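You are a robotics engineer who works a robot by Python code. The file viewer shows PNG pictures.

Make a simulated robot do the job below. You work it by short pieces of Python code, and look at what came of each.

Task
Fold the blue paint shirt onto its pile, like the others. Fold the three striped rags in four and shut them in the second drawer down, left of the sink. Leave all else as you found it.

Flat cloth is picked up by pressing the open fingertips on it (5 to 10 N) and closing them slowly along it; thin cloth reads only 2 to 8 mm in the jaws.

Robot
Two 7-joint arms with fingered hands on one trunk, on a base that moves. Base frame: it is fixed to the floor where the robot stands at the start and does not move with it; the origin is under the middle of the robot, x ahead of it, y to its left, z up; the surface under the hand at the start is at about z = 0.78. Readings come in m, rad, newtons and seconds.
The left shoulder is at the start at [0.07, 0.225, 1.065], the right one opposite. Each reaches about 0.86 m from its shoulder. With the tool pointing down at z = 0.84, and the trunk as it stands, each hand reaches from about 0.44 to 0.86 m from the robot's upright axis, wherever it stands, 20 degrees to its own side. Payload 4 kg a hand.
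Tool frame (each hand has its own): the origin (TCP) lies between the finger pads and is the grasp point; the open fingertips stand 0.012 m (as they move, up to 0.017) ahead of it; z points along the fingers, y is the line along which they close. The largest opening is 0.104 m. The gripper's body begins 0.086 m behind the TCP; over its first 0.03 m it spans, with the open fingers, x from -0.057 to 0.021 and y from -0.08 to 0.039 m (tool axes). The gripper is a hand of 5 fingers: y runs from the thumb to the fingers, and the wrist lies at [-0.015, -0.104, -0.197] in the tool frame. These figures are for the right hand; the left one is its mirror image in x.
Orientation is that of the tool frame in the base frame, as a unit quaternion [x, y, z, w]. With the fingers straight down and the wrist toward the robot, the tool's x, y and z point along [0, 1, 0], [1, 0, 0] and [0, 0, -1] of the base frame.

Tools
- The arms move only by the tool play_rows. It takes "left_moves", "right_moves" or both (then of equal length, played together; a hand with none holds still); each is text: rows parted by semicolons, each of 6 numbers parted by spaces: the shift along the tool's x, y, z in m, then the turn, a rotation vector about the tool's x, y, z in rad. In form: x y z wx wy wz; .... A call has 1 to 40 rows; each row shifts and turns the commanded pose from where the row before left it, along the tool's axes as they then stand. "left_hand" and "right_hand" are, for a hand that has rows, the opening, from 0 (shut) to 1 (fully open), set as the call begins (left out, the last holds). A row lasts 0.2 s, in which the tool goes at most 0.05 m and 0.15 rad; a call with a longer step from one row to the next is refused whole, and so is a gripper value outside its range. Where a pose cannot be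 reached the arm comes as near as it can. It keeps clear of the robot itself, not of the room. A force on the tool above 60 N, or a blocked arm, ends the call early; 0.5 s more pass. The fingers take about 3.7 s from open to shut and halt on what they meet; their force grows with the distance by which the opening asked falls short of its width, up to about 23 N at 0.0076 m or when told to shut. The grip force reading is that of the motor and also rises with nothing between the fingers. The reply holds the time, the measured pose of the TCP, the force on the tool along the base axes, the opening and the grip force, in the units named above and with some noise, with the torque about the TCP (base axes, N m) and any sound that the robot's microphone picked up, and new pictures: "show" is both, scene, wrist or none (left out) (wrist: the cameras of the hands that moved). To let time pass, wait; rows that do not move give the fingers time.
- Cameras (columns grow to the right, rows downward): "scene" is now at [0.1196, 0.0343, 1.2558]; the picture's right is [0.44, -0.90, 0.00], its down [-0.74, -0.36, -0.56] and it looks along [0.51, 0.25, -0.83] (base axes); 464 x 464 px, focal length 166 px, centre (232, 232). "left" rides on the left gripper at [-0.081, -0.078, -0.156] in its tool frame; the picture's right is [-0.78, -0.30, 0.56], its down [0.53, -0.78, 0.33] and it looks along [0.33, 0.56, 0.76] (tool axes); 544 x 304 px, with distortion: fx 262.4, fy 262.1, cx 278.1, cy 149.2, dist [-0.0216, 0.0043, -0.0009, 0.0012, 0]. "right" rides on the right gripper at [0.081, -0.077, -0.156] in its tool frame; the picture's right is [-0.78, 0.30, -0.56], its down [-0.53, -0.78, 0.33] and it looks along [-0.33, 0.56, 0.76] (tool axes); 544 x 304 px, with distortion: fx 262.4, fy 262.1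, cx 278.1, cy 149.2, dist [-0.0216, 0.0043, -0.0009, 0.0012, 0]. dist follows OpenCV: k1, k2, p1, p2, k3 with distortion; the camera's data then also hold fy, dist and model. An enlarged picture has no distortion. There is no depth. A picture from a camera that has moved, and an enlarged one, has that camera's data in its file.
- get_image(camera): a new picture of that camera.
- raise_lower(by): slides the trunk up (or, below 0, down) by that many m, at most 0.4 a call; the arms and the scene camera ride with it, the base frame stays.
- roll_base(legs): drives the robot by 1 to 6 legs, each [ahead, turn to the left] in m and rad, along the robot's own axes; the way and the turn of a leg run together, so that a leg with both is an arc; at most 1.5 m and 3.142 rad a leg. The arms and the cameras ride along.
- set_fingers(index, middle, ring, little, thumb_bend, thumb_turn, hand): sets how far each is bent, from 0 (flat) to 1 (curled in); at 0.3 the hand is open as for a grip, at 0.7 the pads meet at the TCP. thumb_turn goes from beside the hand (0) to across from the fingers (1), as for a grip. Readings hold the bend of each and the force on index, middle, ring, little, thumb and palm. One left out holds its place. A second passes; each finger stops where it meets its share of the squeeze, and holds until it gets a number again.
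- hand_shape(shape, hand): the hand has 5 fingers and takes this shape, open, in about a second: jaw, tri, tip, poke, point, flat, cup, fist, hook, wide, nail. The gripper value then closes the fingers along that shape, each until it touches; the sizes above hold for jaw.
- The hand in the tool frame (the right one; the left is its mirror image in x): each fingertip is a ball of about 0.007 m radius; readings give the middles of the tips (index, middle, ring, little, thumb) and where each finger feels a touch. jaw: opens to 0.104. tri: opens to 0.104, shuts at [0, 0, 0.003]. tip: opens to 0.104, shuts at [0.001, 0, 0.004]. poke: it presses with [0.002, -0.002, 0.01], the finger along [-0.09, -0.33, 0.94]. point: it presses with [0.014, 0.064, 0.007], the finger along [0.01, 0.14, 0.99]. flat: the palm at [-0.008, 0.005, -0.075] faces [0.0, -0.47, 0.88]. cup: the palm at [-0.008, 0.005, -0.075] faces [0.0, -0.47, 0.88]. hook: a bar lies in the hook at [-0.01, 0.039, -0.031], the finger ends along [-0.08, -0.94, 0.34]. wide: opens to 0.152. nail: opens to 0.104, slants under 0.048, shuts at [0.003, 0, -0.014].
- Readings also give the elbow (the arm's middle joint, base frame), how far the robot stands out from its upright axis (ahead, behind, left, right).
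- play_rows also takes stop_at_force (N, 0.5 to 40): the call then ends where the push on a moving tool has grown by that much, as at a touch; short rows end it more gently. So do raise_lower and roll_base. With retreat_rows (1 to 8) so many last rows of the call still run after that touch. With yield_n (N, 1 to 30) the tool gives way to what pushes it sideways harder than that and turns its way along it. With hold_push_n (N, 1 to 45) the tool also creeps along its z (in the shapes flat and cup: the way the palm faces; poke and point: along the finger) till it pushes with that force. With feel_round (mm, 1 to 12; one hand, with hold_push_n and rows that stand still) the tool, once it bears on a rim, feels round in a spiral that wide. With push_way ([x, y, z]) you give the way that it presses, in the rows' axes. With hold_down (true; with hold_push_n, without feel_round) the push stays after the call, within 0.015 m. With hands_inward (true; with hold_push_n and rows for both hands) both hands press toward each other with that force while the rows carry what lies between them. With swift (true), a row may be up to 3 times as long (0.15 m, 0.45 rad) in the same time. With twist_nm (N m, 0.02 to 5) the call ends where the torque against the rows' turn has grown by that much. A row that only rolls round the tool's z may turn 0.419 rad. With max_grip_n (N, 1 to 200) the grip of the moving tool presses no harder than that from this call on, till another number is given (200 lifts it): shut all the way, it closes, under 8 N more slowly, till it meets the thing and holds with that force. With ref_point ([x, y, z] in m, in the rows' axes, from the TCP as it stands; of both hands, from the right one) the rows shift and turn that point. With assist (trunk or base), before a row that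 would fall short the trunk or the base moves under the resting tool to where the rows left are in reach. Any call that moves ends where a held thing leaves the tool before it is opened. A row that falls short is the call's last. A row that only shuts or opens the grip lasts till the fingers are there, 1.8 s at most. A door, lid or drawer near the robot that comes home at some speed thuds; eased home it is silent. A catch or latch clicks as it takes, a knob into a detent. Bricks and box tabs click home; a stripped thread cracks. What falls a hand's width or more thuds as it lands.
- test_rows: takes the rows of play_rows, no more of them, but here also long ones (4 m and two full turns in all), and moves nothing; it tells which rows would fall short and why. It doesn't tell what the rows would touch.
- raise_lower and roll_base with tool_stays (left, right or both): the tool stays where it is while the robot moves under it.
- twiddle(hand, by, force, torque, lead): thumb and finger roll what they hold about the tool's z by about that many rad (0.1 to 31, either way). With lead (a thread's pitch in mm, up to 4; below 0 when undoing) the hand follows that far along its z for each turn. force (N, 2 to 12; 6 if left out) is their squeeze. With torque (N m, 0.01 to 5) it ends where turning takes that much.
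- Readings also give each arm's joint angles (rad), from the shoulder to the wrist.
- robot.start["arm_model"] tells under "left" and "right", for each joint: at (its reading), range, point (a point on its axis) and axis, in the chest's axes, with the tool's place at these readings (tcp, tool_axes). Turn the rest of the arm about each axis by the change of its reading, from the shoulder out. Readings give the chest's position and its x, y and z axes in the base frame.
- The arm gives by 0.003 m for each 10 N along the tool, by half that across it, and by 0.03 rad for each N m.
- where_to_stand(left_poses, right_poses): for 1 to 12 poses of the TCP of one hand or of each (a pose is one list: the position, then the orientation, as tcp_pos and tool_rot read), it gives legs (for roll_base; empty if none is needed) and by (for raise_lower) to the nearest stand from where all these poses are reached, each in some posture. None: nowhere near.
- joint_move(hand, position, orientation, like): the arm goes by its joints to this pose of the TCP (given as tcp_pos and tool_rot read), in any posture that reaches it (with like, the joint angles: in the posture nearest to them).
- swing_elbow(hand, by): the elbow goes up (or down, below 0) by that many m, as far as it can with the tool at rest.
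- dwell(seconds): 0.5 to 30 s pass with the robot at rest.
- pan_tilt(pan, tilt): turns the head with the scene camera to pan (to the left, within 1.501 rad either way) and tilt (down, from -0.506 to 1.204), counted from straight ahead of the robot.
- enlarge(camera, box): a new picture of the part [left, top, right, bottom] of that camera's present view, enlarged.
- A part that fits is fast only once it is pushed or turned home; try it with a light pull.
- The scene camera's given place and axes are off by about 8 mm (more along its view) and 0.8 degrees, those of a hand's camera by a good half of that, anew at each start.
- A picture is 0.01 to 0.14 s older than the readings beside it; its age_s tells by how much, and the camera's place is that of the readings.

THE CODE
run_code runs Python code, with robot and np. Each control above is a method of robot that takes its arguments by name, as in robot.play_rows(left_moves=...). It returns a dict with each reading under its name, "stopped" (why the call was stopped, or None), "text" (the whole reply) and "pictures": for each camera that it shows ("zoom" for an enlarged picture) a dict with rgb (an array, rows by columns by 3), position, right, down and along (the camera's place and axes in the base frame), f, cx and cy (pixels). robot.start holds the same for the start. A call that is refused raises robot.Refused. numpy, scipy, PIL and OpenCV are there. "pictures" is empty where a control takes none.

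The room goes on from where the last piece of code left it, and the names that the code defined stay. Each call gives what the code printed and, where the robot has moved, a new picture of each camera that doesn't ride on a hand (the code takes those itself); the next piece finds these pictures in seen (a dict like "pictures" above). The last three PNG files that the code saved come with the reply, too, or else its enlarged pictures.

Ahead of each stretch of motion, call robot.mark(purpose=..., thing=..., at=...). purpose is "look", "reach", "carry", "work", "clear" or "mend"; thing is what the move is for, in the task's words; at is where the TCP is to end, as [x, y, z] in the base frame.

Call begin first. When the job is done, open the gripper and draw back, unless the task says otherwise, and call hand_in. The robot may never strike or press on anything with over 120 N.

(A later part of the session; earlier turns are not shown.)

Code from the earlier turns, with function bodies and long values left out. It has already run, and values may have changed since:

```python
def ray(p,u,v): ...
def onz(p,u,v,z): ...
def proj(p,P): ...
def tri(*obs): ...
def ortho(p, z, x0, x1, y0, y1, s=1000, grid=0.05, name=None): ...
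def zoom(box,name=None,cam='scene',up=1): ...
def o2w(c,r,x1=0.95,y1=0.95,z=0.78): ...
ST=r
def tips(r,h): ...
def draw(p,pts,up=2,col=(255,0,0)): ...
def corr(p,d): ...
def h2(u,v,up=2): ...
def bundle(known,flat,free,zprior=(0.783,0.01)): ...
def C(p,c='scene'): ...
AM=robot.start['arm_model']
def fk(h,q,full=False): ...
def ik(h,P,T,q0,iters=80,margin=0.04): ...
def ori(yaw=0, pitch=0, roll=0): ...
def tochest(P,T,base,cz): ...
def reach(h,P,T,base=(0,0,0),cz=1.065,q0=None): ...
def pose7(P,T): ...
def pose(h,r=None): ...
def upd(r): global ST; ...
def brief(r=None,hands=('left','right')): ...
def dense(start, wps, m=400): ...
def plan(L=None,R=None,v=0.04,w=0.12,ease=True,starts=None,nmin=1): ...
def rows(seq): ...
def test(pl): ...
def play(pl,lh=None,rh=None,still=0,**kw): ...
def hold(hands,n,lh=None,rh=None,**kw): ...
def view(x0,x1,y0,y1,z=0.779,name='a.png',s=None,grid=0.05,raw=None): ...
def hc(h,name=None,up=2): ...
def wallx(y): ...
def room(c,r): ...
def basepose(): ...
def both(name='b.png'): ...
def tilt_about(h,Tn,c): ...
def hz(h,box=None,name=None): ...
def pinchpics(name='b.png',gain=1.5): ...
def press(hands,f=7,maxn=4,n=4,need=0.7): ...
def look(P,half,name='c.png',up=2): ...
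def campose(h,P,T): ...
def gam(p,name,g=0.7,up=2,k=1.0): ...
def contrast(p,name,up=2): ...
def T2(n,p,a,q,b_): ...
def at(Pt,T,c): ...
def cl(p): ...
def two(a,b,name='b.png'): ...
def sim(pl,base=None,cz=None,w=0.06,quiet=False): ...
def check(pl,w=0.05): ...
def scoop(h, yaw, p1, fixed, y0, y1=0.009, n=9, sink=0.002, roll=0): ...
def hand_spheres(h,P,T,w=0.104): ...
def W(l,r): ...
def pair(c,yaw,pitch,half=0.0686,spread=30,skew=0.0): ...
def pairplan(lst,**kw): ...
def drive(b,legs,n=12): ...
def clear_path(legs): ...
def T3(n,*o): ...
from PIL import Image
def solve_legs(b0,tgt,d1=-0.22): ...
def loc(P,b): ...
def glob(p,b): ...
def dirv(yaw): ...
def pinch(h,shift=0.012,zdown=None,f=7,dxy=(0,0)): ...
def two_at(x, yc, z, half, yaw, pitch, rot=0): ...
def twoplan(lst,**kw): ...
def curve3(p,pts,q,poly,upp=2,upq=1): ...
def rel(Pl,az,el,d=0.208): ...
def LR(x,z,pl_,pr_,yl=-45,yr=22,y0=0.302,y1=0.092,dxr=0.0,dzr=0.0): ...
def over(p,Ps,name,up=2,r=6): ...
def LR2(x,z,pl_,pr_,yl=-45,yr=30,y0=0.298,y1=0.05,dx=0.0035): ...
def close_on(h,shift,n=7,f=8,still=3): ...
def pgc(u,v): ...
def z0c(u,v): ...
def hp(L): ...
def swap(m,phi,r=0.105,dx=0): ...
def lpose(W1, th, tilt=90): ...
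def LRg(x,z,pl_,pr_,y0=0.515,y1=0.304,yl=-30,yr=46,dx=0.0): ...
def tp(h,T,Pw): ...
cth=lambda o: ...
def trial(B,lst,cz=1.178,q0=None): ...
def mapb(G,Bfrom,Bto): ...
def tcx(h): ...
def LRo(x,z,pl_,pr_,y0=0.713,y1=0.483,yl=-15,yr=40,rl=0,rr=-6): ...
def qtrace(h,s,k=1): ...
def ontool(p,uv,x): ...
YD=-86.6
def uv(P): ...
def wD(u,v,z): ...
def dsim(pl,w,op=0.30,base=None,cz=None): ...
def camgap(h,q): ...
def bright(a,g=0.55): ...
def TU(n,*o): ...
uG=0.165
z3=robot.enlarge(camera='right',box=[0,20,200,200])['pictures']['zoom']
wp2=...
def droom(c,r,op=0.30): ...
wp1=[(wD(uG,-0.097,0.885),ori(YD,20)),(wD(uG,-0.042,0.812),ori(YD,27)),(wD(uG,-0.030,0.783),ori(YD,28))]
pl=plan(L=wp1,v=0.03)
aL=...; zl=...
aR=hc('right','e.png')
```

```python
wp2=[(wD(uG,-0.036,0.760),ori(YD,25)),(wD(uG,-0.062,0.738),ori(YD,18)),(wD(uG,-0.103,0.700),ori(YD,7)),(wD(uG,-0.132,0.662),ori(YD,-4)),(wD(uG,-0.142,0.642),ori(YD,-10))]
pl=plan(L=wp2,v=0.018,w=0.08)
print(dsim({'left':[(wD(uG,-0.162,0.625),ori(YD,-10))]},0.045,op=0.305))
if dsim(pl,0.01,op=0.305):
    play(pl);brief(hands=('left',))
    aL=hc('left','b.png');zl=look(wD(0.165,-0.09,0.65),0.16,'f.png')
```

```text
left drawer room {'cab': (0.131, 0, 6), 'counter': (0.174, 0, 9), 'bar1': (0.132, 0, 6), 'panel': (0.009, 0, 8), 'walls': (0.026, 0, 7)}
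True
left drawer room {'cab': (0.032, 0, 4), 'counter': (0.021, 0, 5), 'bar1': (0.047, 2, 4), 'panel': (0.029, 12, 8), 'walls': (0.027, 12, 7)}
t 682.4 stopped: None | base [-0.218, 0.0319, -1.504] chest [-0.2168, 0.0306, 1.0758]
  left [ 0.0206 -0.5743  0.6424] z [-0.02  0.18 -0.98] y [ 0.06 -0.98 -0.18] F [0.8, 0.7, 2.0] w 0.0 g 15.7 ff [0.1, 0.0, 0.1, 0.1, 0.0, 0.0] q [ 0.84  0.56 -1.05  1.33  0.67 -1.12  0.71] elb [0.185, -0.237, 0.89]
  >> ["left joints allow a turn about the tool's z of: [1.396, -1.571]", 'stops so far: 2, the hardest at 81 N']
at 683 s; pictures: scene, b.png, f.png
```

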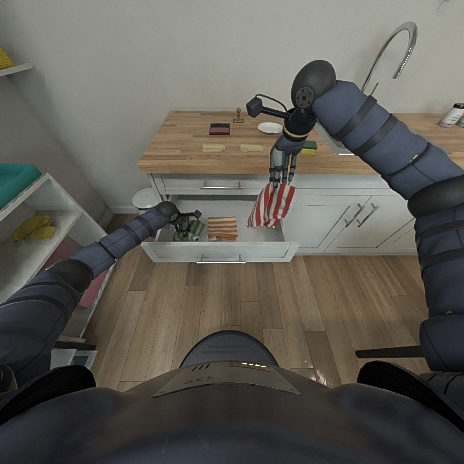

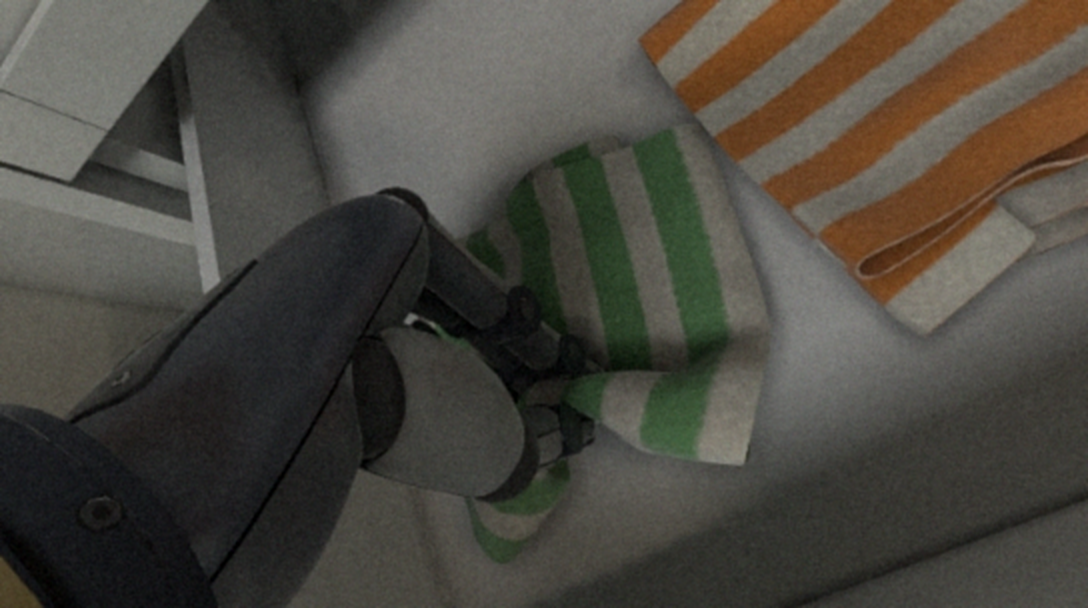

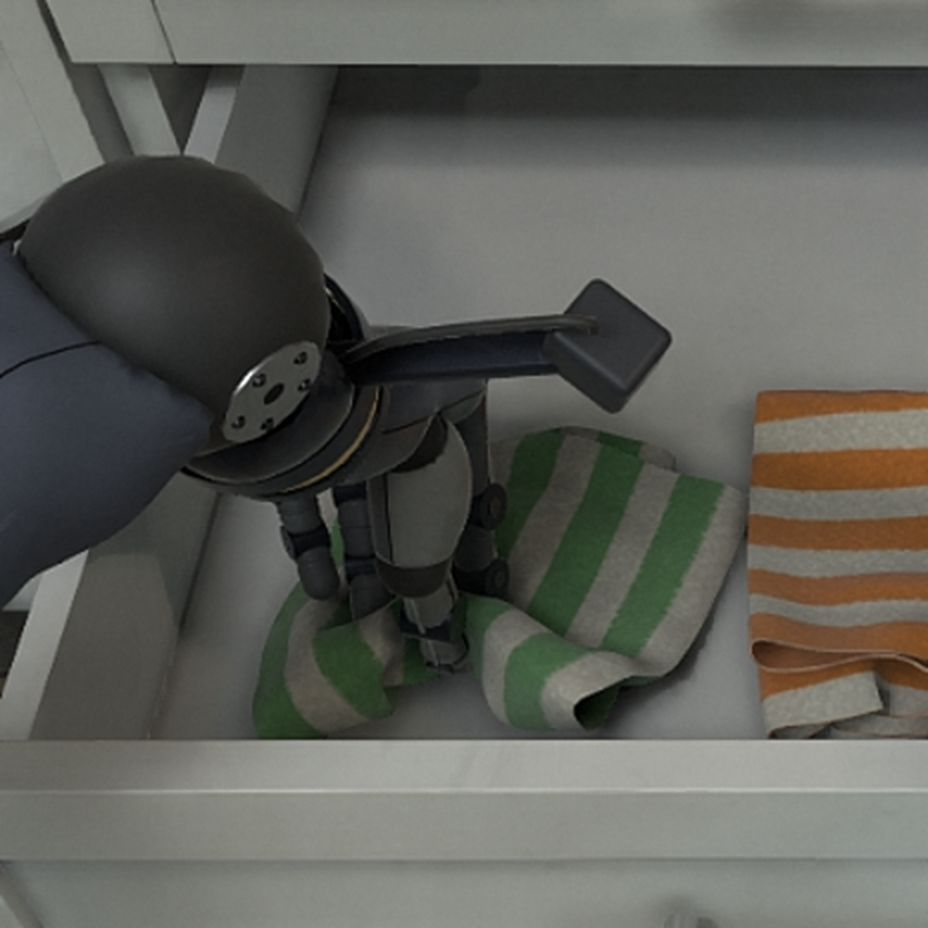

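```python
P,T=pose('left')
play({'left':[(P-[0,0,0.003*i],T) for i in range(9)]},stop_at_force=5);brief(hands=('left',))
print(np.round([uv(t) for t in tips(ST,'left')],4))
aL=hc('left','b.png')
```

```text
t 685.1 stopped: stopped in row 6 (left hand): the force on the tool changed by as much as was asked; the commanded pose now lies on the row's line, as far along as the tool got | base [-0.218, 0.0319, -1.504] chest [-0.2169, 0.0309, 1.0755]
  left [ 0.0205 -0.5751  0.6316] z [-0.01  0.18 -0.98] y [ 0.06 -0.98 -0.18] F [-0.3, 0.8, 4.9] w 0.0 g 15.9 ff [0.0, 0.0, 0.1, 0.0, 0.0, 0.0] q [ 0.84  0.55 -1.07  1.3   0.67 -1.09  0.71] elb [0.183, -0.238, 0.888]
  >> ["left joints allow a turn about the tool's z of: [1.396, -1.571]", 'stops so far: 2, the hardest at 81 N', "stopped in row 6 (left hand): the force on the tool changed by as much as was asked; the commanded pose now lies on the row's line, as far along as the tool got"]
[[ 0.1558 -0.1435  0.6292]
 [ 0.1751 -0.1414  0.6275]
 [ 0.1927 -0.143   0.6319]
 [ 0.2085 -0.1379  0.6436]
 [ 0.1666 -0.1553  0.631 ]]
at 685 s; pictures: scene, b.png
```

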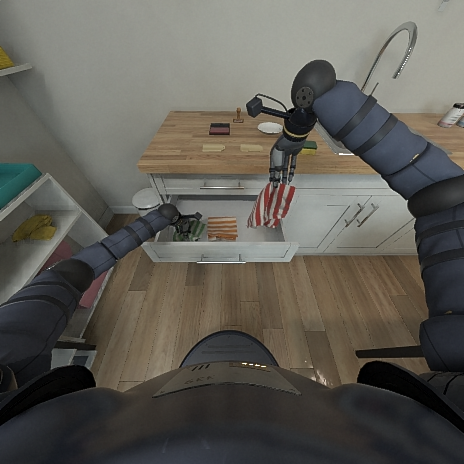

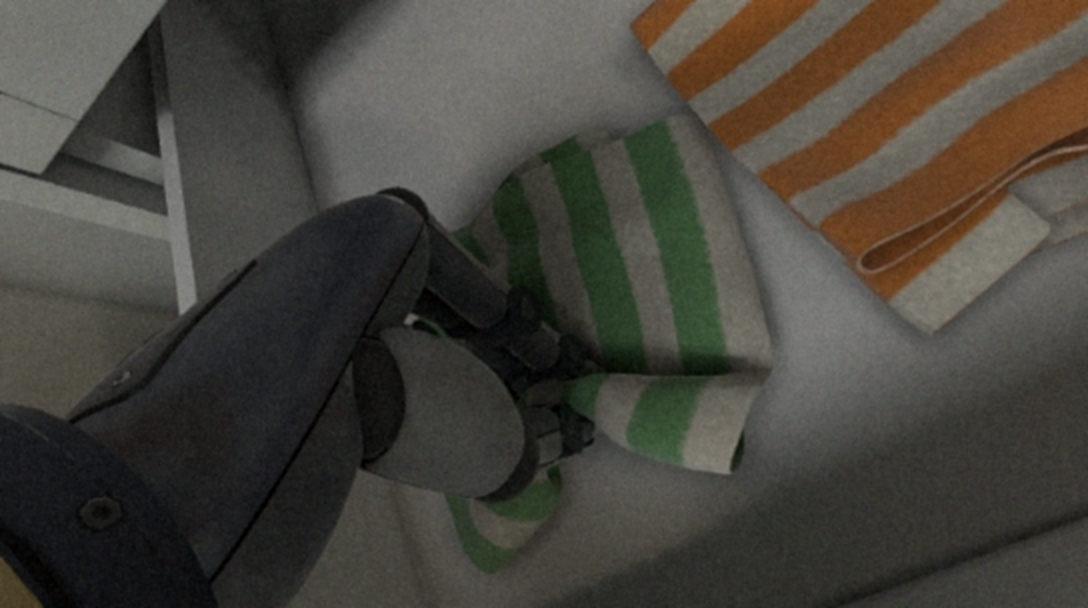

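```python
pl=scoop('left',YD,-3,'fingers',0.002,y1=0.022,n=8,sink=-0.001)
print(uv(pl['left'][-1][0]));dsim(pl,0.044,op=0.305)
robot.mark(purpose="clear",thing="the green striped rag",at=list(map(float,pl['left'][-1][0])))
play(pl,lh=0.42,still=1);brief(hands=('left',))
print(np.round([uv(t) for t in tips(ST,'left')],4))
aL=hc('left','b.png');zl=look(wD(0.165,-0.09,0.65),0.16,'f.png')
```

```text
[ 0.1648 -0.1623  0.6334]
left drawer room {'cab': (0.11, 0, 6), 'counter': (0.154, 0, 9), 'bar1': (0.114, 0, 6), 'panel': (0.001, 8, 8), 'walls': (0.026, 0, 7)}
t 688.0 stopped: None | base [-0.218, 0.0319, -1.504] chest [-0.2169, 0.0308, 1.0755]
  left [ 0.0194 -0.554   0.6328] z [-0.    0.05 -1.  ] y [ 0.06 -1.   -0.05] F [-2.4, 0.7, 2.2] w 0.0434 g 0.0 ff [0.1, 0.0, 0.1, 0.1, 0.0, 0.0] q [ 0.74  0.64 -1.07  1.5   0.5  -1.05  0.87] elb [0.205, -0.208, 0.879]
  >> ["left joints allow a turn about the tool's z of: [1.745, -2.094]", 'stops so far: 2, the hardest at 81 N']
[[ 0.1589 -0.1352  0.628 ]
 [ 0.1764 -0.1349  0.6272]
 [ 0.1912 -0.1346  0.6308]
 [ 0.2068 -0.1318  0.643 ]
 [ 0.1641 -0.1925  0.6314]]
at 688 s; pictures: scene, b.png, f.png
```

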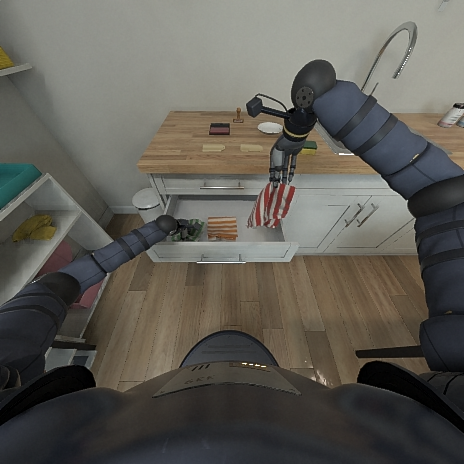

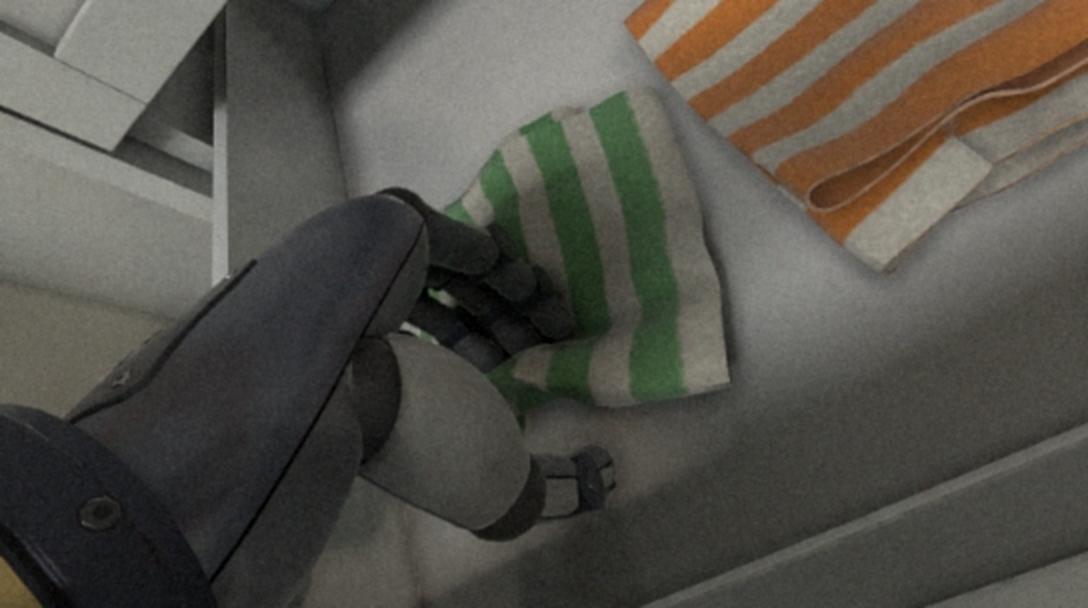

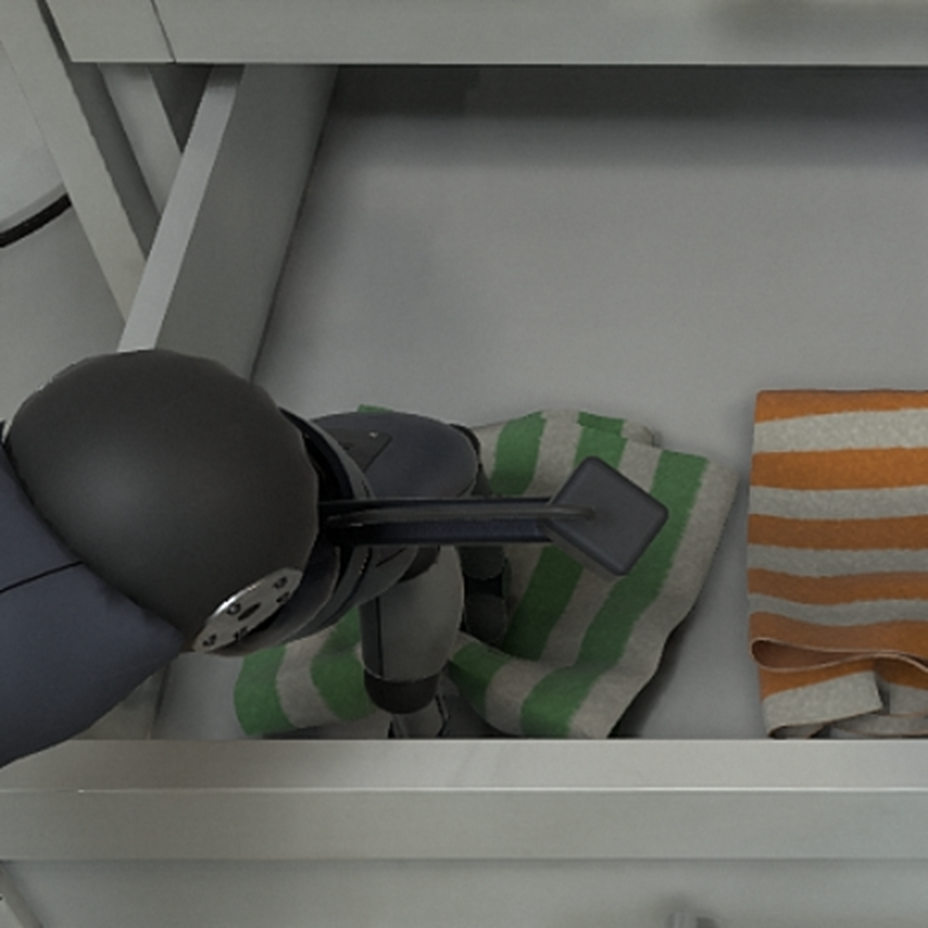

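```python
wp=[(wD(uG,-0.160,0.650),ori(YD,-3)),(wD(uG,-0.150,0.690),ori(YD,0))]
pl=plan(L=wp,v=0.016)
robot.mark(purpose="clear",thing="the green striped rag",at=list(map(float,wp[-1][0])))
play(pl);brief(hands=('left',))
aL=hc('left','b.png');zl=look(wD(0.165,-0.09,0.65),0.16,'f.png')
```

```text
t 689.5 stopped: None | base [-0.218, 0.0319, -1.504] chest [-0.2169, 0.0304, 1.0755]
  left [ 0.0201 -0.5666  0.6892] z [-0.  0. -1.] y [ 0.06 -1.   -0.  ] F [0.3, 0.0, 0.3] w 0.043 g 0.0 ff [0.1, 0.0, 0.0, 0.1, 0.0, 0.0] q [ 0.79  0.67 -1.03  1.6   0.52 -1.13  0.86] elb [0.215, -0.213, 0.894]
  >> ["left joints allow a turn about the tool's z of: [2.094, -2.269]", 'stops so far: 2, the hardest at 81 N']
at 689 s; pictures: scene, b.png, f.png
```

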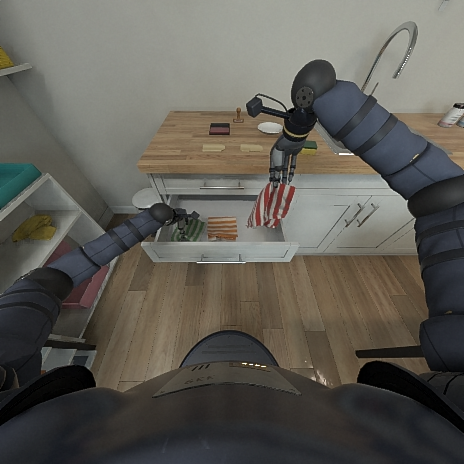

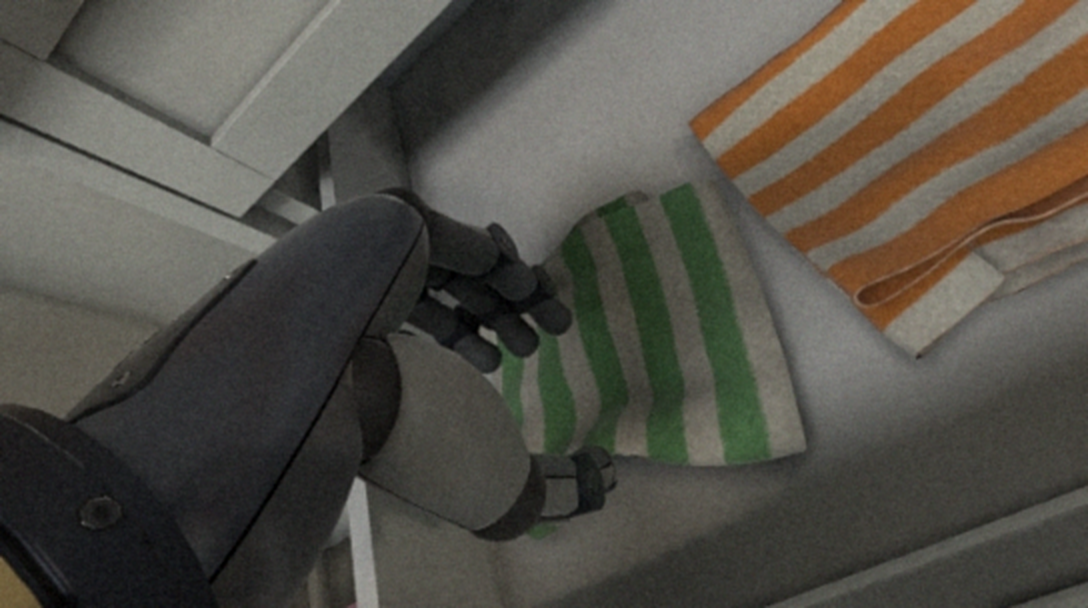

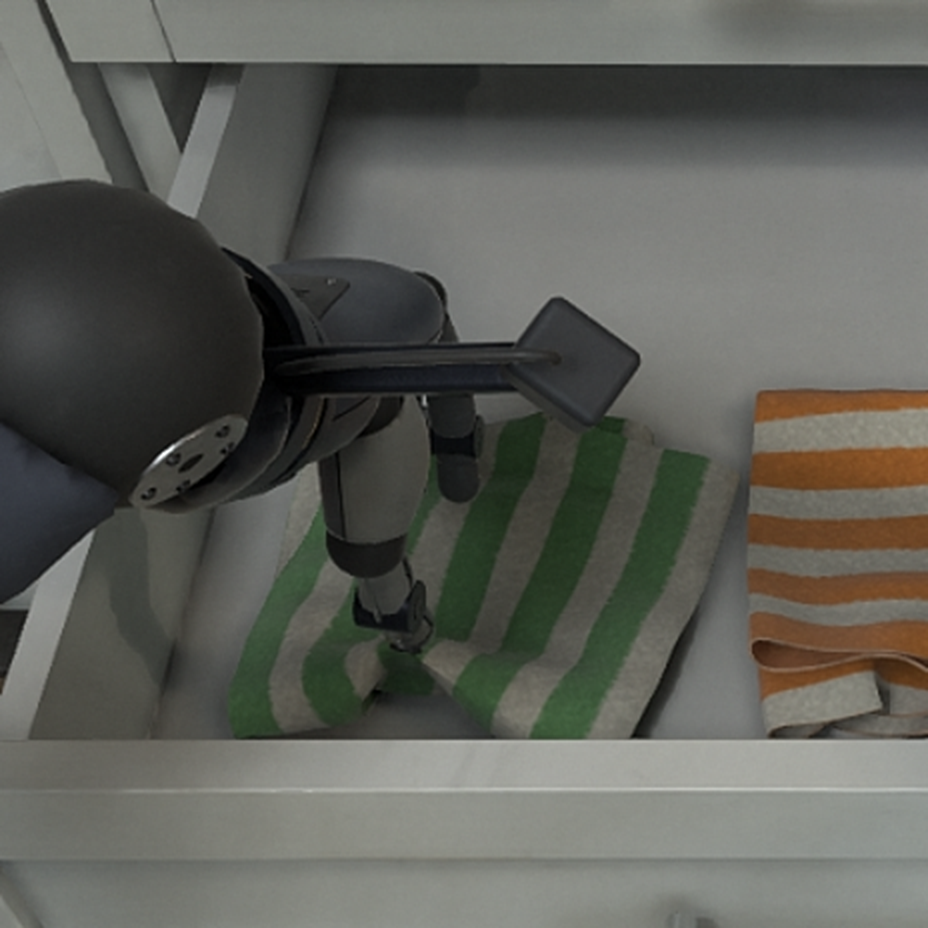

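```python
aR=hc('right')
zo=look(wD(0.0,-0.10,0.625),0.11,'c.png')
z4=robot.enlarge(camera='right',box=[80,0,230,140])['pictures']['zoom'];Image.fromarray(z4['rgb']).resize((1088,614),Image.LANCZOS).save('e.png');z4=C(z4)
for z in (0.63,0.64,0.65): print('hump',z,uv(onz(zl,*h2(405,655),z)))
for n,q in (('G near R',(805,450)),('G far R',(712,182)),('G far R2',(640,191)),('G fold mid',(620,455)),('O top near L',(855,298)),('O bot near L',(918,357)),('O far L',(691,123))):
    print(n,uv(onz(aL,*h2(*q),0.624)))
for n,q in (('G near L',(232,735)),('G fold mid',(405,695)),('G far R',(738,472))): print(n,uv(onz(zl,*h2(*q),0.624)))
TU('O top near L',(zl,(752,648)),(aL,(855,298)))
TU('O bot near L',(zl,(768,737)),(aL,(918,357)))
TU('O far L',(zl,(757,393)),(aL,(691,123)))
```

```text
hump 0.63 [ 0.1834 -0.1519  0.63  ]
hump 0.64 [ 0.18   -0.1592  0.64  ]
hump 0.65 [ 0.1766 -0.1665  0.65  ]
G near R [ 0.1122 -0.1908  0.624 ]
G far R [ 0.0853 -0.0661  0.624 ]
G far R2 [ 0.1167 -0.0441  0.624 ]
G fold mid [ 0.1817 -0.1604  0.624 ]
O top near L [ 0.0674 -0.1501  0.624 ]
O bot near L [ 0.0632 -0.1794  0.624 ]
O far L [ 0.0771 -0.0274  0.624 ]
G near L [ 0.2367 -0.1801  0.624 ]
G fold mid [ 0.1827 -0.1641  0.624 ]
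G far R [ 0.0799 -0.0662  0.624 ]
O top near L [ 0.0677 -0.1532  0.6346] [0.001, 0.001]
O bot near L [ 0.0619 -0.1778  0.6185] [0.0007, 0.0007]
O far L [ 0.0769 -0.0237  0.6198] [0.0002, 0.0002]
at 689 s; pictures: c.png, e.png
```

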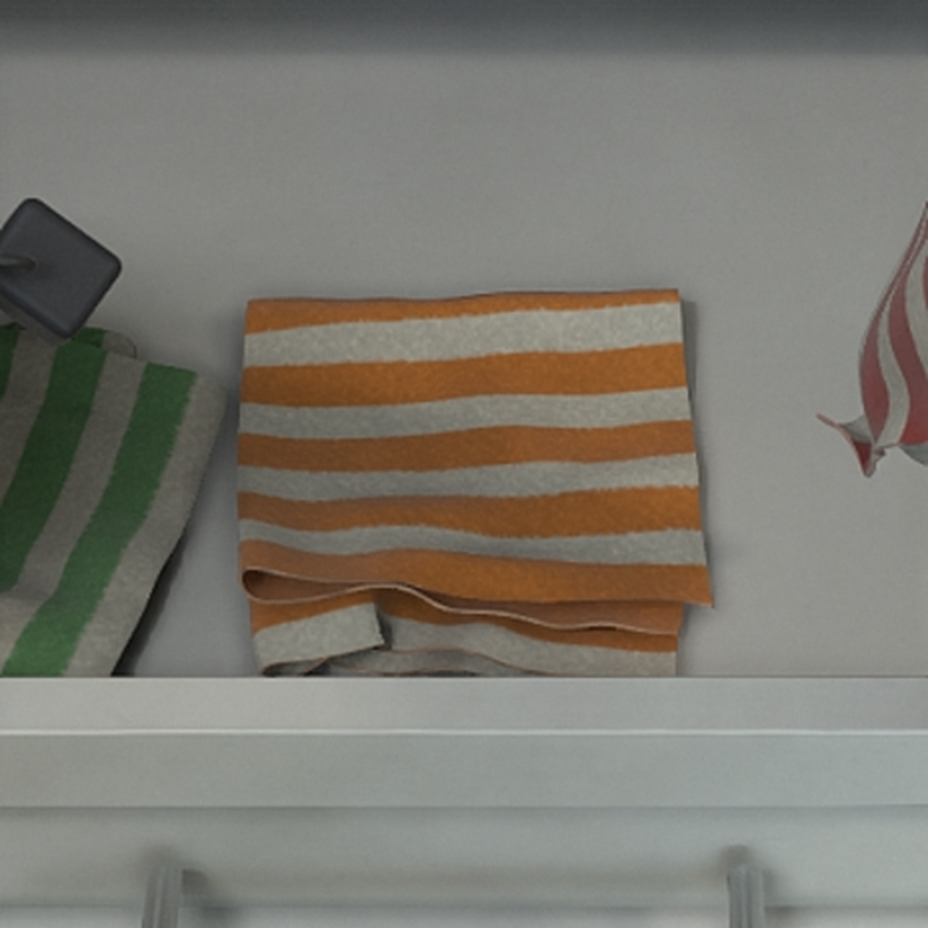

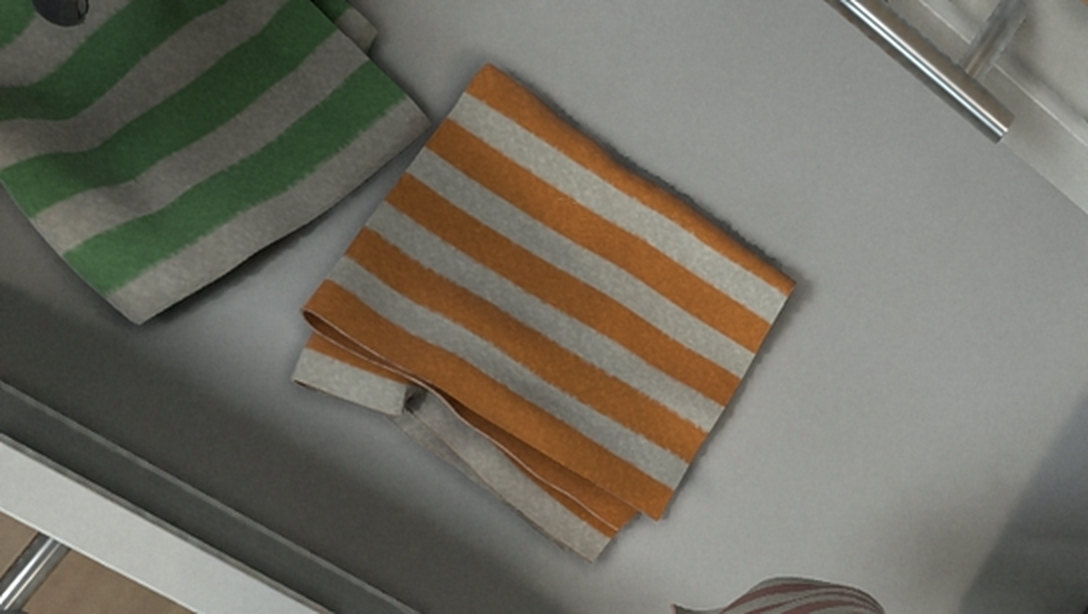

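```python
cm=[0.011,0.011,0.004]
TS=ori(YD,-24)
wp=[at(wD(0.181,-0.122,0.655),ori(YD,-14),cm),at(wD(0.181,-0.130,0.636),TS,cm),at(wD(0.181,-0.150,0.634),TS,cm),at(wD(0.181,-0.178,0.634),TS,cm),at(wD(0.181,-0.185,0.652),TS,cm),at(wD(0.181,-0.170,0.70),ori(YD,-16),cm)]
pl=plan(L=wp,v=0.012,w=0.08)
qtrace('left',pl['left'],3);dsim(pl,0.01,op=0.305)
print(robot.test_rows(left_moves='; '.join(rows(pl['left'])))['text'])
print(np.round(AM['left']['range'],2),np.round(AM['right']['range'],2),ST['trunk travel left (down, up)'])
```

```text
0 [ 0.02  -0.567  0.689] 0.0 [ 0.79  0.67 -1.03  1.59  0.52 -1.13  0.86]
3 [ 0.026 -0.584  0.668] 0.0 [ 0.89  0.56 -1.04  1.33  0.71 -1.17  0.68]
6 [ 0.026 -0.578  0.644] 0.0 [ 0.96  0.44 -1.05  1.04  0.88 -1.27  0.5 ]
9 [ 0.024 -0.544  0.642] 0.0 [ 0.89  0.52 -1.05  1.23  0.86 -1.31  0.6 ]
12 [ 0.023 -0.523  0.661] 0.0 [ 0.88  0.59 -1.05  1.38  0.86 -1.36  0.66]
15 [ 0.023 -0.53   0.695] 0.0 [ 0.89  0.64 -1.03  1.51  0.82 -1.37  0.72]
17 [ 0.023 -0.537  0.707] 0.0 [ 0.9   0.65 -1.02  1.53  0.8  -1.36  0.73]
left drawer room {'cab': (0.088, 6, 6), 'counter': (0.111, 6, 11), 'bar1': (0.093, 4, 6), 'panel': (0.003, 11, 8), 'walls': (0.021, 6, 7)}
every row is in reach
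left fingertips at the last pose, as now bent (base frame): [[0.019, -0.565, 0.695], [0.036, -0.564, 0.695], [0.052, -0.564, 0.699], [0.067, -0.568, 0.71], [0.022, -0.508, 0.712]]
[[-1.15  2.97]
 [-0.4   2.57]
 [-2.57  2.57]
 [ 0.03  2.51]
 [-2.86  2.86]
 [-2.01  2.01]
 [-3.    3.  ]] [[-1.15  2.97]
 [-0.4   2.57]
 [-2.57  2.57]
 [ 0.03  2.51]
 [-2.86  2.86]
 [-2.01  2.01]
 [-3.    3.  ]] [-0.571, 0.369]
at 689 s; pictures: scene
```

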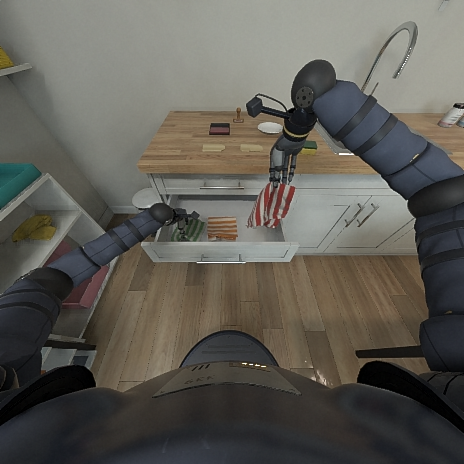

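```python
robot.mark(purpose="work",thing="the green striped rag",at=list(map(float,wp[3][0])))
play(pl,lh=0.13);brief(hands=('left',))
aL=hc('left','b.png');zl=look(wD(0.165,-0.09,0.65),0.16,'f.png')
```

```text
t 693.2 stopped: None | base [-0.218, 0.0319, -1.504] chest [-0.2169, 0.0304, 1.0758]
  left [ 0.0235 -0.5378  0.7059] z [-0.02  0.27 -0.96] y [ 0.05 -0.96 -0.27] F [0.0, 2.1, 0.3] w 0.0134 g 0.1 ff [0.0, 0.1, 0.0, 0.1, 0.0, 0.0] q [ 0.9   0.65 -1.02  1.53  0.8  -1.36  0.73] elb [0.211, -0.234, 0.914]
  >> ["left joints allow a turn about the tool's z of: [1.745, -2.094]", 'stops so far: 2, the hardest at 81 N']
at 693 s; pictures: scene, b.png, f.png
```

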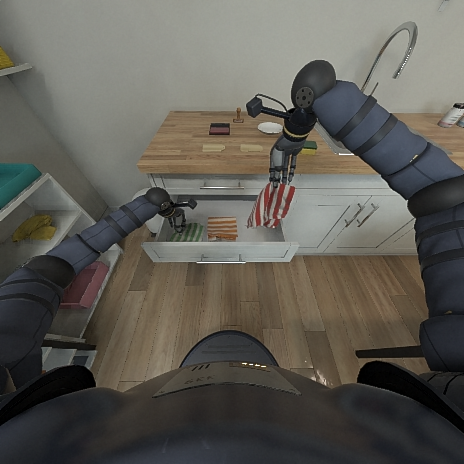

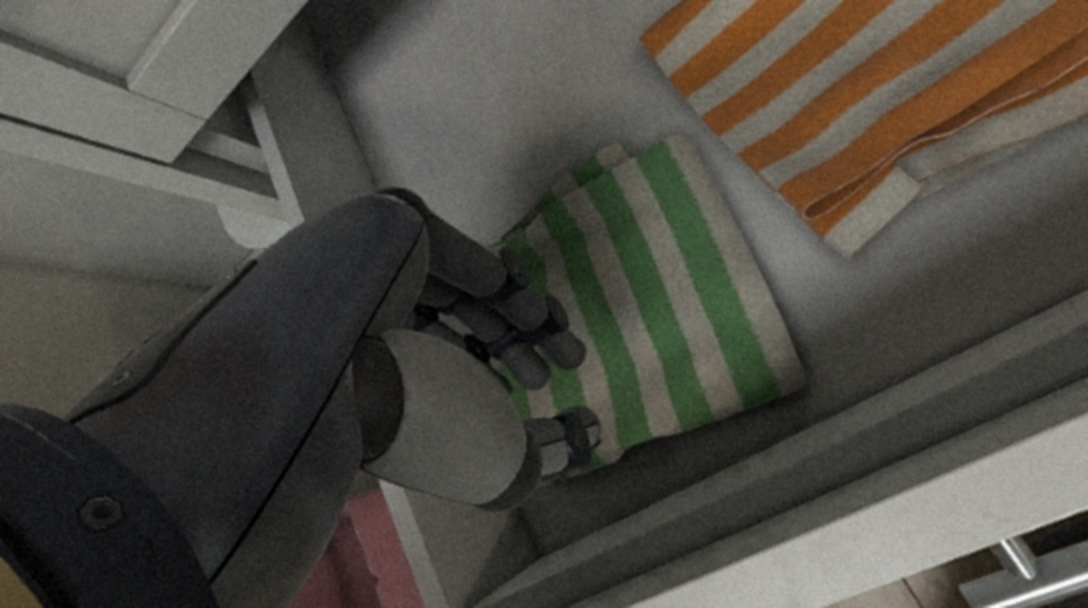

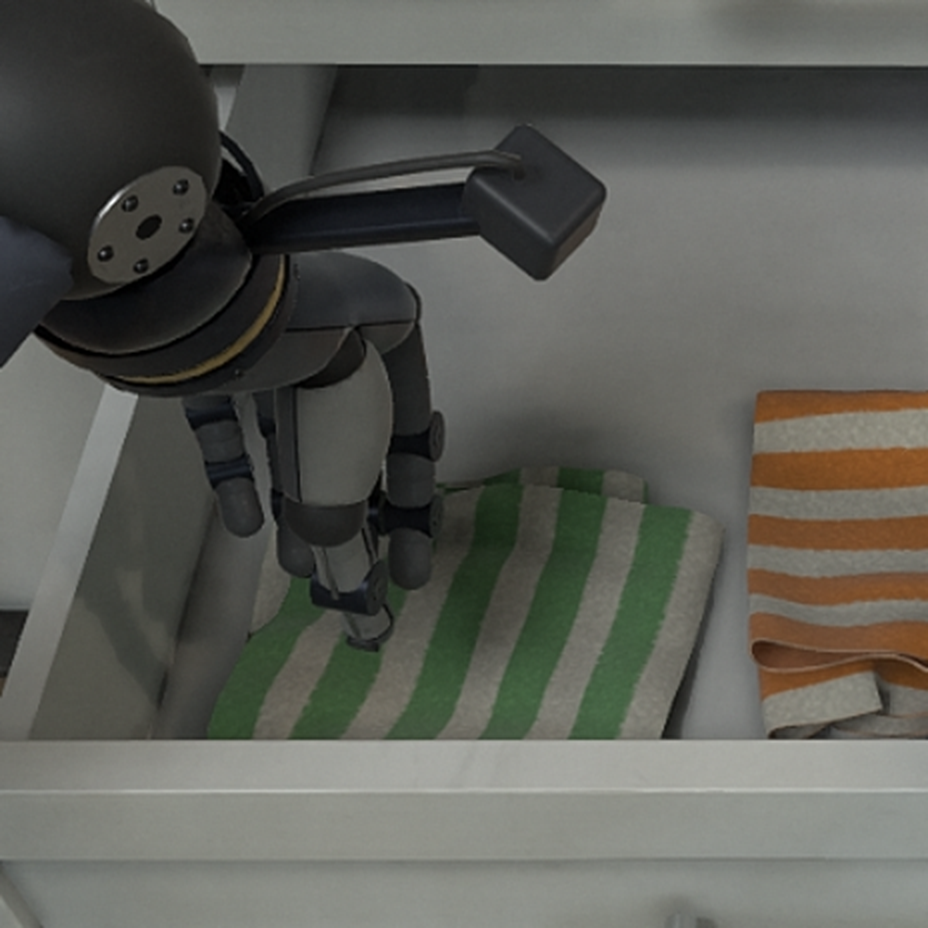

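```python
def L2W(f_,l_,z,b=None):
    b=b or basepose();return np.array([b[0]+f_*np.cos(b[2])-l_*np.sin(b[2]),b[1]+f_*np.sin(b[2])+l_*np.cos(b[2]),z])
def W2L(P,b=None):
    b=b or basepose();d=np.array(P[:2])-b[:2];return np.round([d[0]*np.cos(b[2])+d[1]*np.sin(b[2]),-d[0]*np.sin(b[2])+d[1]*np.cos(b[2]),P[2]],4)
def oL(yaw,pitch=0,roll=0,b=None):
    b=b or basepose();return ori(yaw+np.degrees(b[2]),pitch,roll)
for h in ('left','right'): print(h,W2L(pose(h)[0]))
robot.mark(purpose="mend",thing="the red striped rag",at=list(map(float,pose('right')[0]+[0,0,0.11])))
upd(robot.raise_lower(by=0.11));brief()
wp=[(L2W(0.545,0.185,0.865),oL(6,-6,-18)),(L2W(0.52,0.14,0.925),oL(20,0,-55))]
pl=plan(L=wp,v=0.04)
qtrace('left',pl['left'],3);dsim(pl,0.06,op=0.305)
print(robot.test_rows(left_moves='; '.join(rows(pl['left'])))['text'])
zl=look(wD(0.10,-0.11,0.63),0.2,'f.png')
```

```text
left [0.5818 0.2054 0.7059]
right [ 0.5458 -0.1361  0.9745]
t 695.1 stopped: None | base [-0.218, 0.0319, -1.504] chest [-0.2168, 0.0301, 1.1847]
  left [ 0.0237 -0.5379  0.8155] z [-0.01  0.27 -0.96] y [ 0.05 -0.96 -0.28] F [-1.3, 0.2, 0.7] w 0.0134 g 0.0 ff [0.0, 0.0, 0.0, 0.0, 0.0, 0.0] q [ 0.91  0.65 -1.04  1.53  0.81 -1.35  0.74] elb [0.212, -0.235, 1.026]
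  right [-0.3197 -0.5233  1.0835] z [-0.02  0.37 -0.93] y [ 0.06 -0.93 -0.37] F [-0.5, 1.8, 1.9] w 0.0 g 22.7 ff [0.1, 0.1, 0.1, 0.0, 0.0, 0.0] q [ 1.56  0.57 -1.18  1.6   1.34 -1.81  0.96] elb [-0.582, -0.35, 1.189]
  >> ['stops so far: 2, the hardest at 81 N']
0 [ 0.024 -0.538  0.816] 0.0 [ 0.91  0.65 -1.04  1.53  0.81 -1.35  0.74]
3 [ 0.008 -0.51   0.853] 0.0 [ 0.77  0.81 -0.92  1.82  0.81 -1.24  0.98]
6 [-0.014 -0.492  0.888] 0.0 [ 0.59  0.92 -0.78  2.02  0.75 -1.03  1.26]
9 [-0.036 -0.482  0.916] 0.0 [ 0.36  0.94 -0.64  2.14  0.57 -0.8   1.56]
11 [-0.045 -0.48   0.925] 0.0 [ 0.26  0.9  -0.57  2.16  0.46 -0.73  1.68]
left drawer room {'cab': (0.138, 0, 5), 'counter': (0.108, 0, 6), 'bar1': (0.124, 0, 4), 'panel': (0.089, 0, 3), 'walls': (0.096, 0, 1)}
every row is in reach
left fingertips at the last pose, as now bent (base frame): [[-0.046, -0.494, 0.929], [-0.037, -0.491, 0.915], [-0.026, -0.486, 0.904], [-0.007, -0.48, 0.898], [-0.053, -0.466, 0.924]]
at 695 s; pictures: scene, f.png
```

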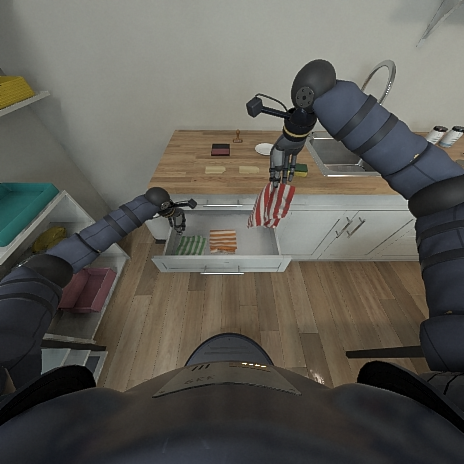

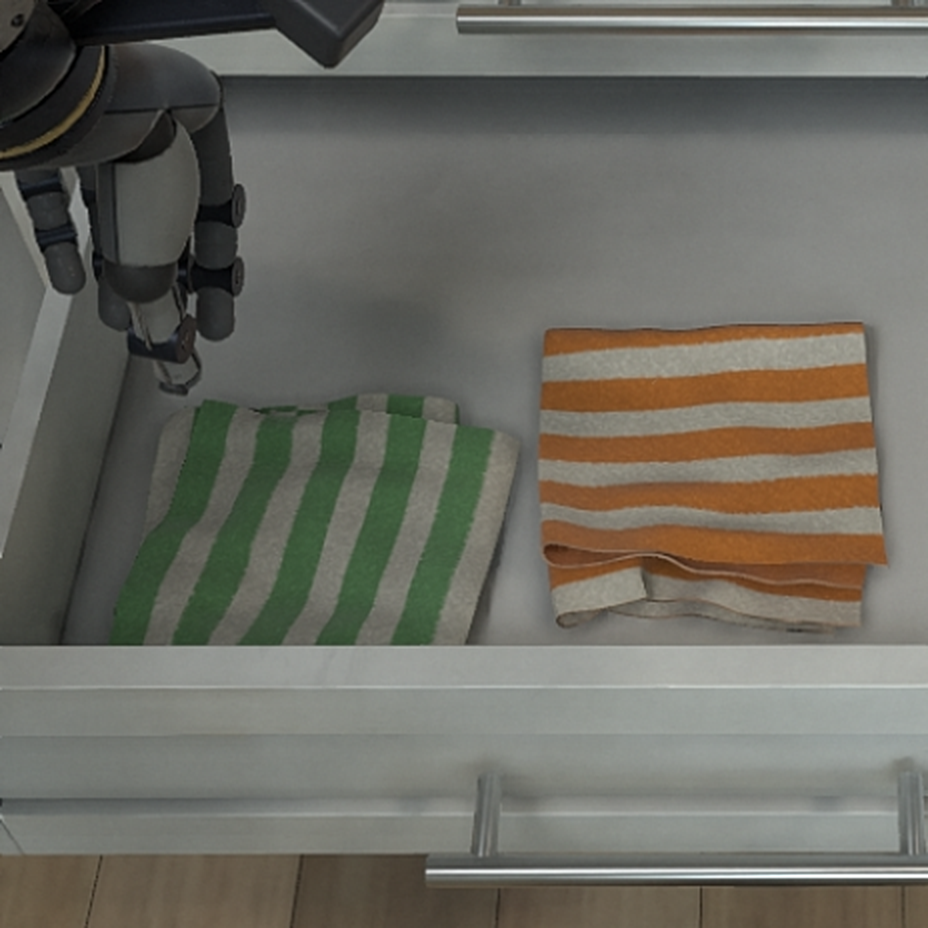

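```python
robot.mark(purpose="mend",thing="the red striped rag",at=list(map(float,wp[-1][0])))
play(pl,lh=0.55)
legs=[[0,0.25-ST['robot x, y, heading'][2]],[0.25,0]]
bE=drive(ST['robot x, y, heading'],legs)[-1];print(bE)
PR=mapb(pose('right'),ST['robot x, y, heading'],bE)[0]
robot.mark(purpose="mend",thing="the red striped rag",at=list(map(float,PR)))
upd(robot.roll_base(legs=legs));brief()
aL,aR=both('b.png');sR=look(pose('right')[0]-[0,-0.02,0.12],0.16,'c.png')
```

```text
[0.0242 0.0938 0.25  ]
t 704.4 stopped: None | base [0.0261, 0.0859, 0.226] chest [0.023, 0.0862, 1.1854]
  left [0.4981 0.3398 0.926 ] z [ 0.45 -0.69 -0.57] y [0.84 0.54 0.01] F [1.1, -1.2, 1.0] w 0.0564 g 0.2 ff [0.0, 0.0, 0.0, 0.0, 0.0, 0.0] q [ 0.24  0.89 -0.55  2.16  0.45 -0.73  1.66] elb [0.052, 0.58, 0.98]
  right [0.5858 0.0762 1.0852] z [-0.36 -0.08 -0.93] y [ 0.9   0.21 -0.37] F [0.9, -0.1, 0.4] w 0.0 g 23.1 ff [0.1, 0.1, 0.0, 0.0, 0.1, 0.1] q [ 1.56  0.57 -1.18  1.6   1.34 -1.81  0.96] elb [0.46, -0.211, 1.19]
  >> ['stops so far: 2, the hardest at 81 N']
at 705 s; pictures: scene, b.png, c.png
```

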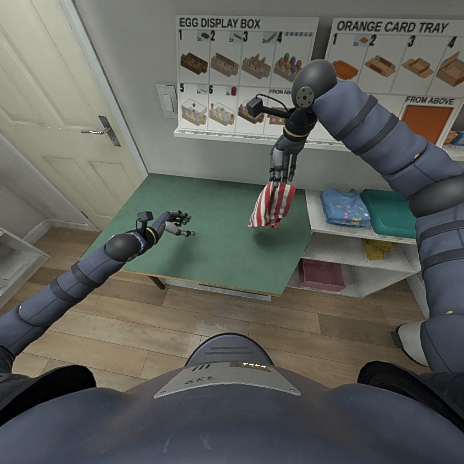

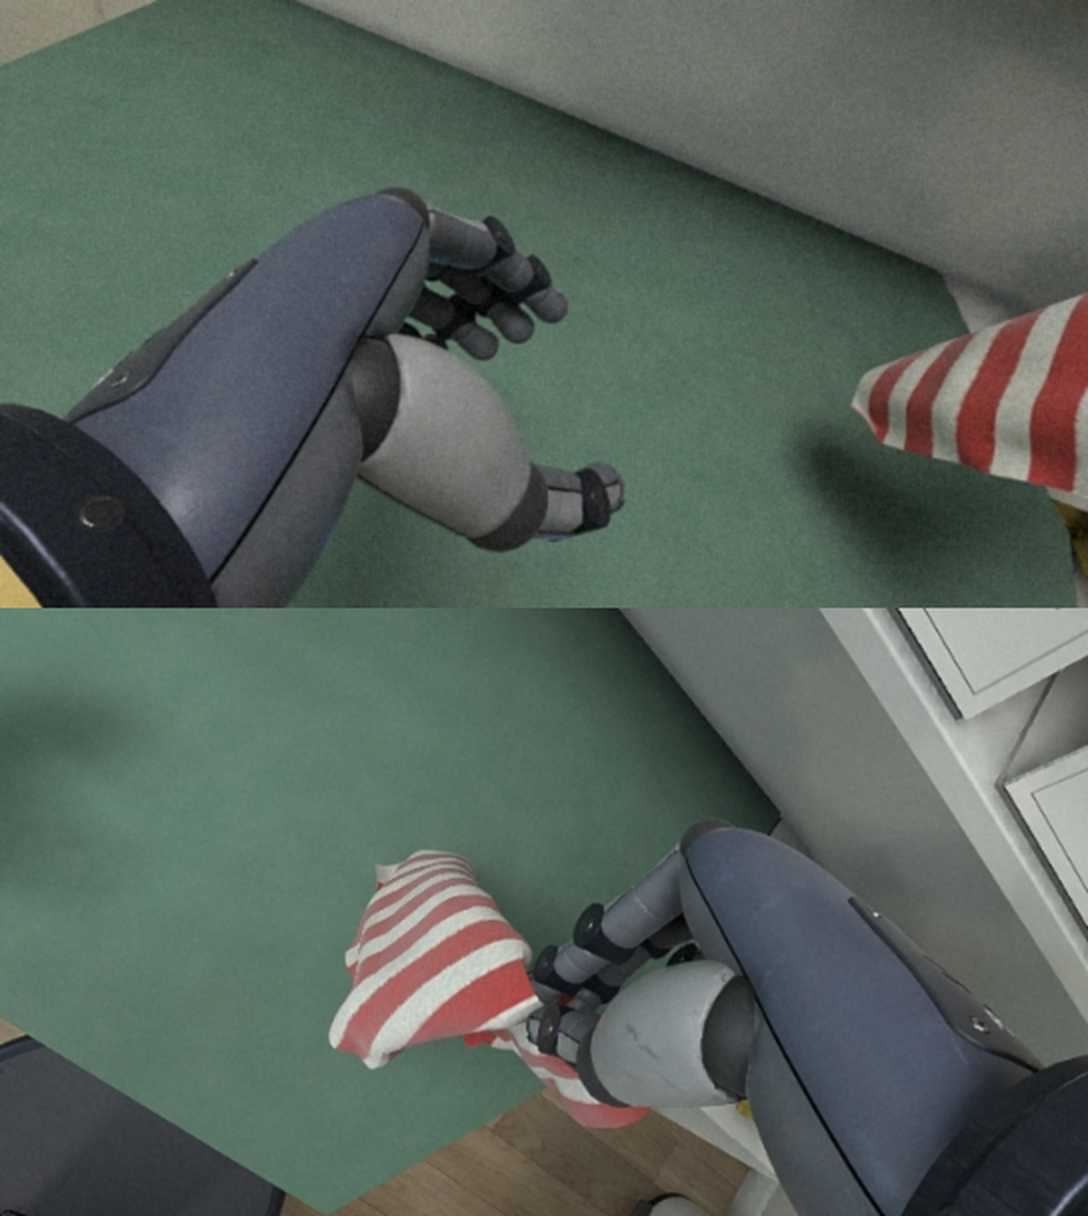

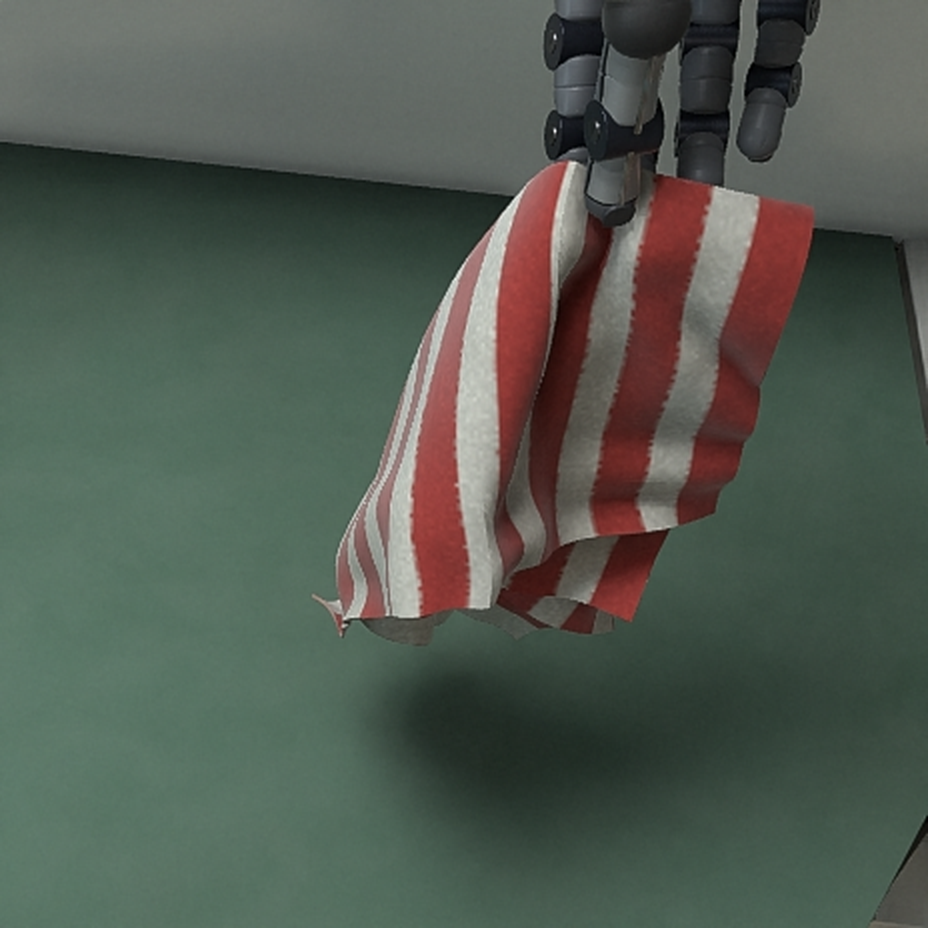

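```python
zL=C(robot.enlarge(camera='left',box=[400,130,544,270])['pictures']['zoom']);Image.fromarray(zL['rgb']).resize((1088,614),Image.LANCZOS).save('e.png')
def TL(n,*o):
    X,e=tri(*[(p,*h2(*q)) for p,q in o]);print(n,W2L(X),e);return X
Cc=TL('corner',(sR,(313,595)),(aL,(852,404)),(aR,(376,257)))
TL('red low',(sR,(342,636)),(aL,(884,443)))
TL('edge r2',(sR,(374,618)),(aL,(975,470)))
TL('edge r3',(sR,(445,612)),(aL,(1052,486)))
s3=look(Cc,0.06,'d.png')
print(W2L(pose('right')[0]),W2L(pose('left')[0]))
```

```text
corner [ 0.5868 -0.0676  0.8627] [0.0083, 0.0068, 0.0046]
red low [ 0.5669 -0.0838  0.8597] [0.0056, 0.0056]
edge r2 [ 0.5376 -0.0893  0.9006] [0.0017, 0.0017]
edge r3 [ 0.5266 -0.1121  0.9169] [0.0013, 0.0013]
[ 0.5461 -0.1365  1.0852] [0.52   0.1401 0.926 ]
at 708 s; pictures: e.png, d.png
```

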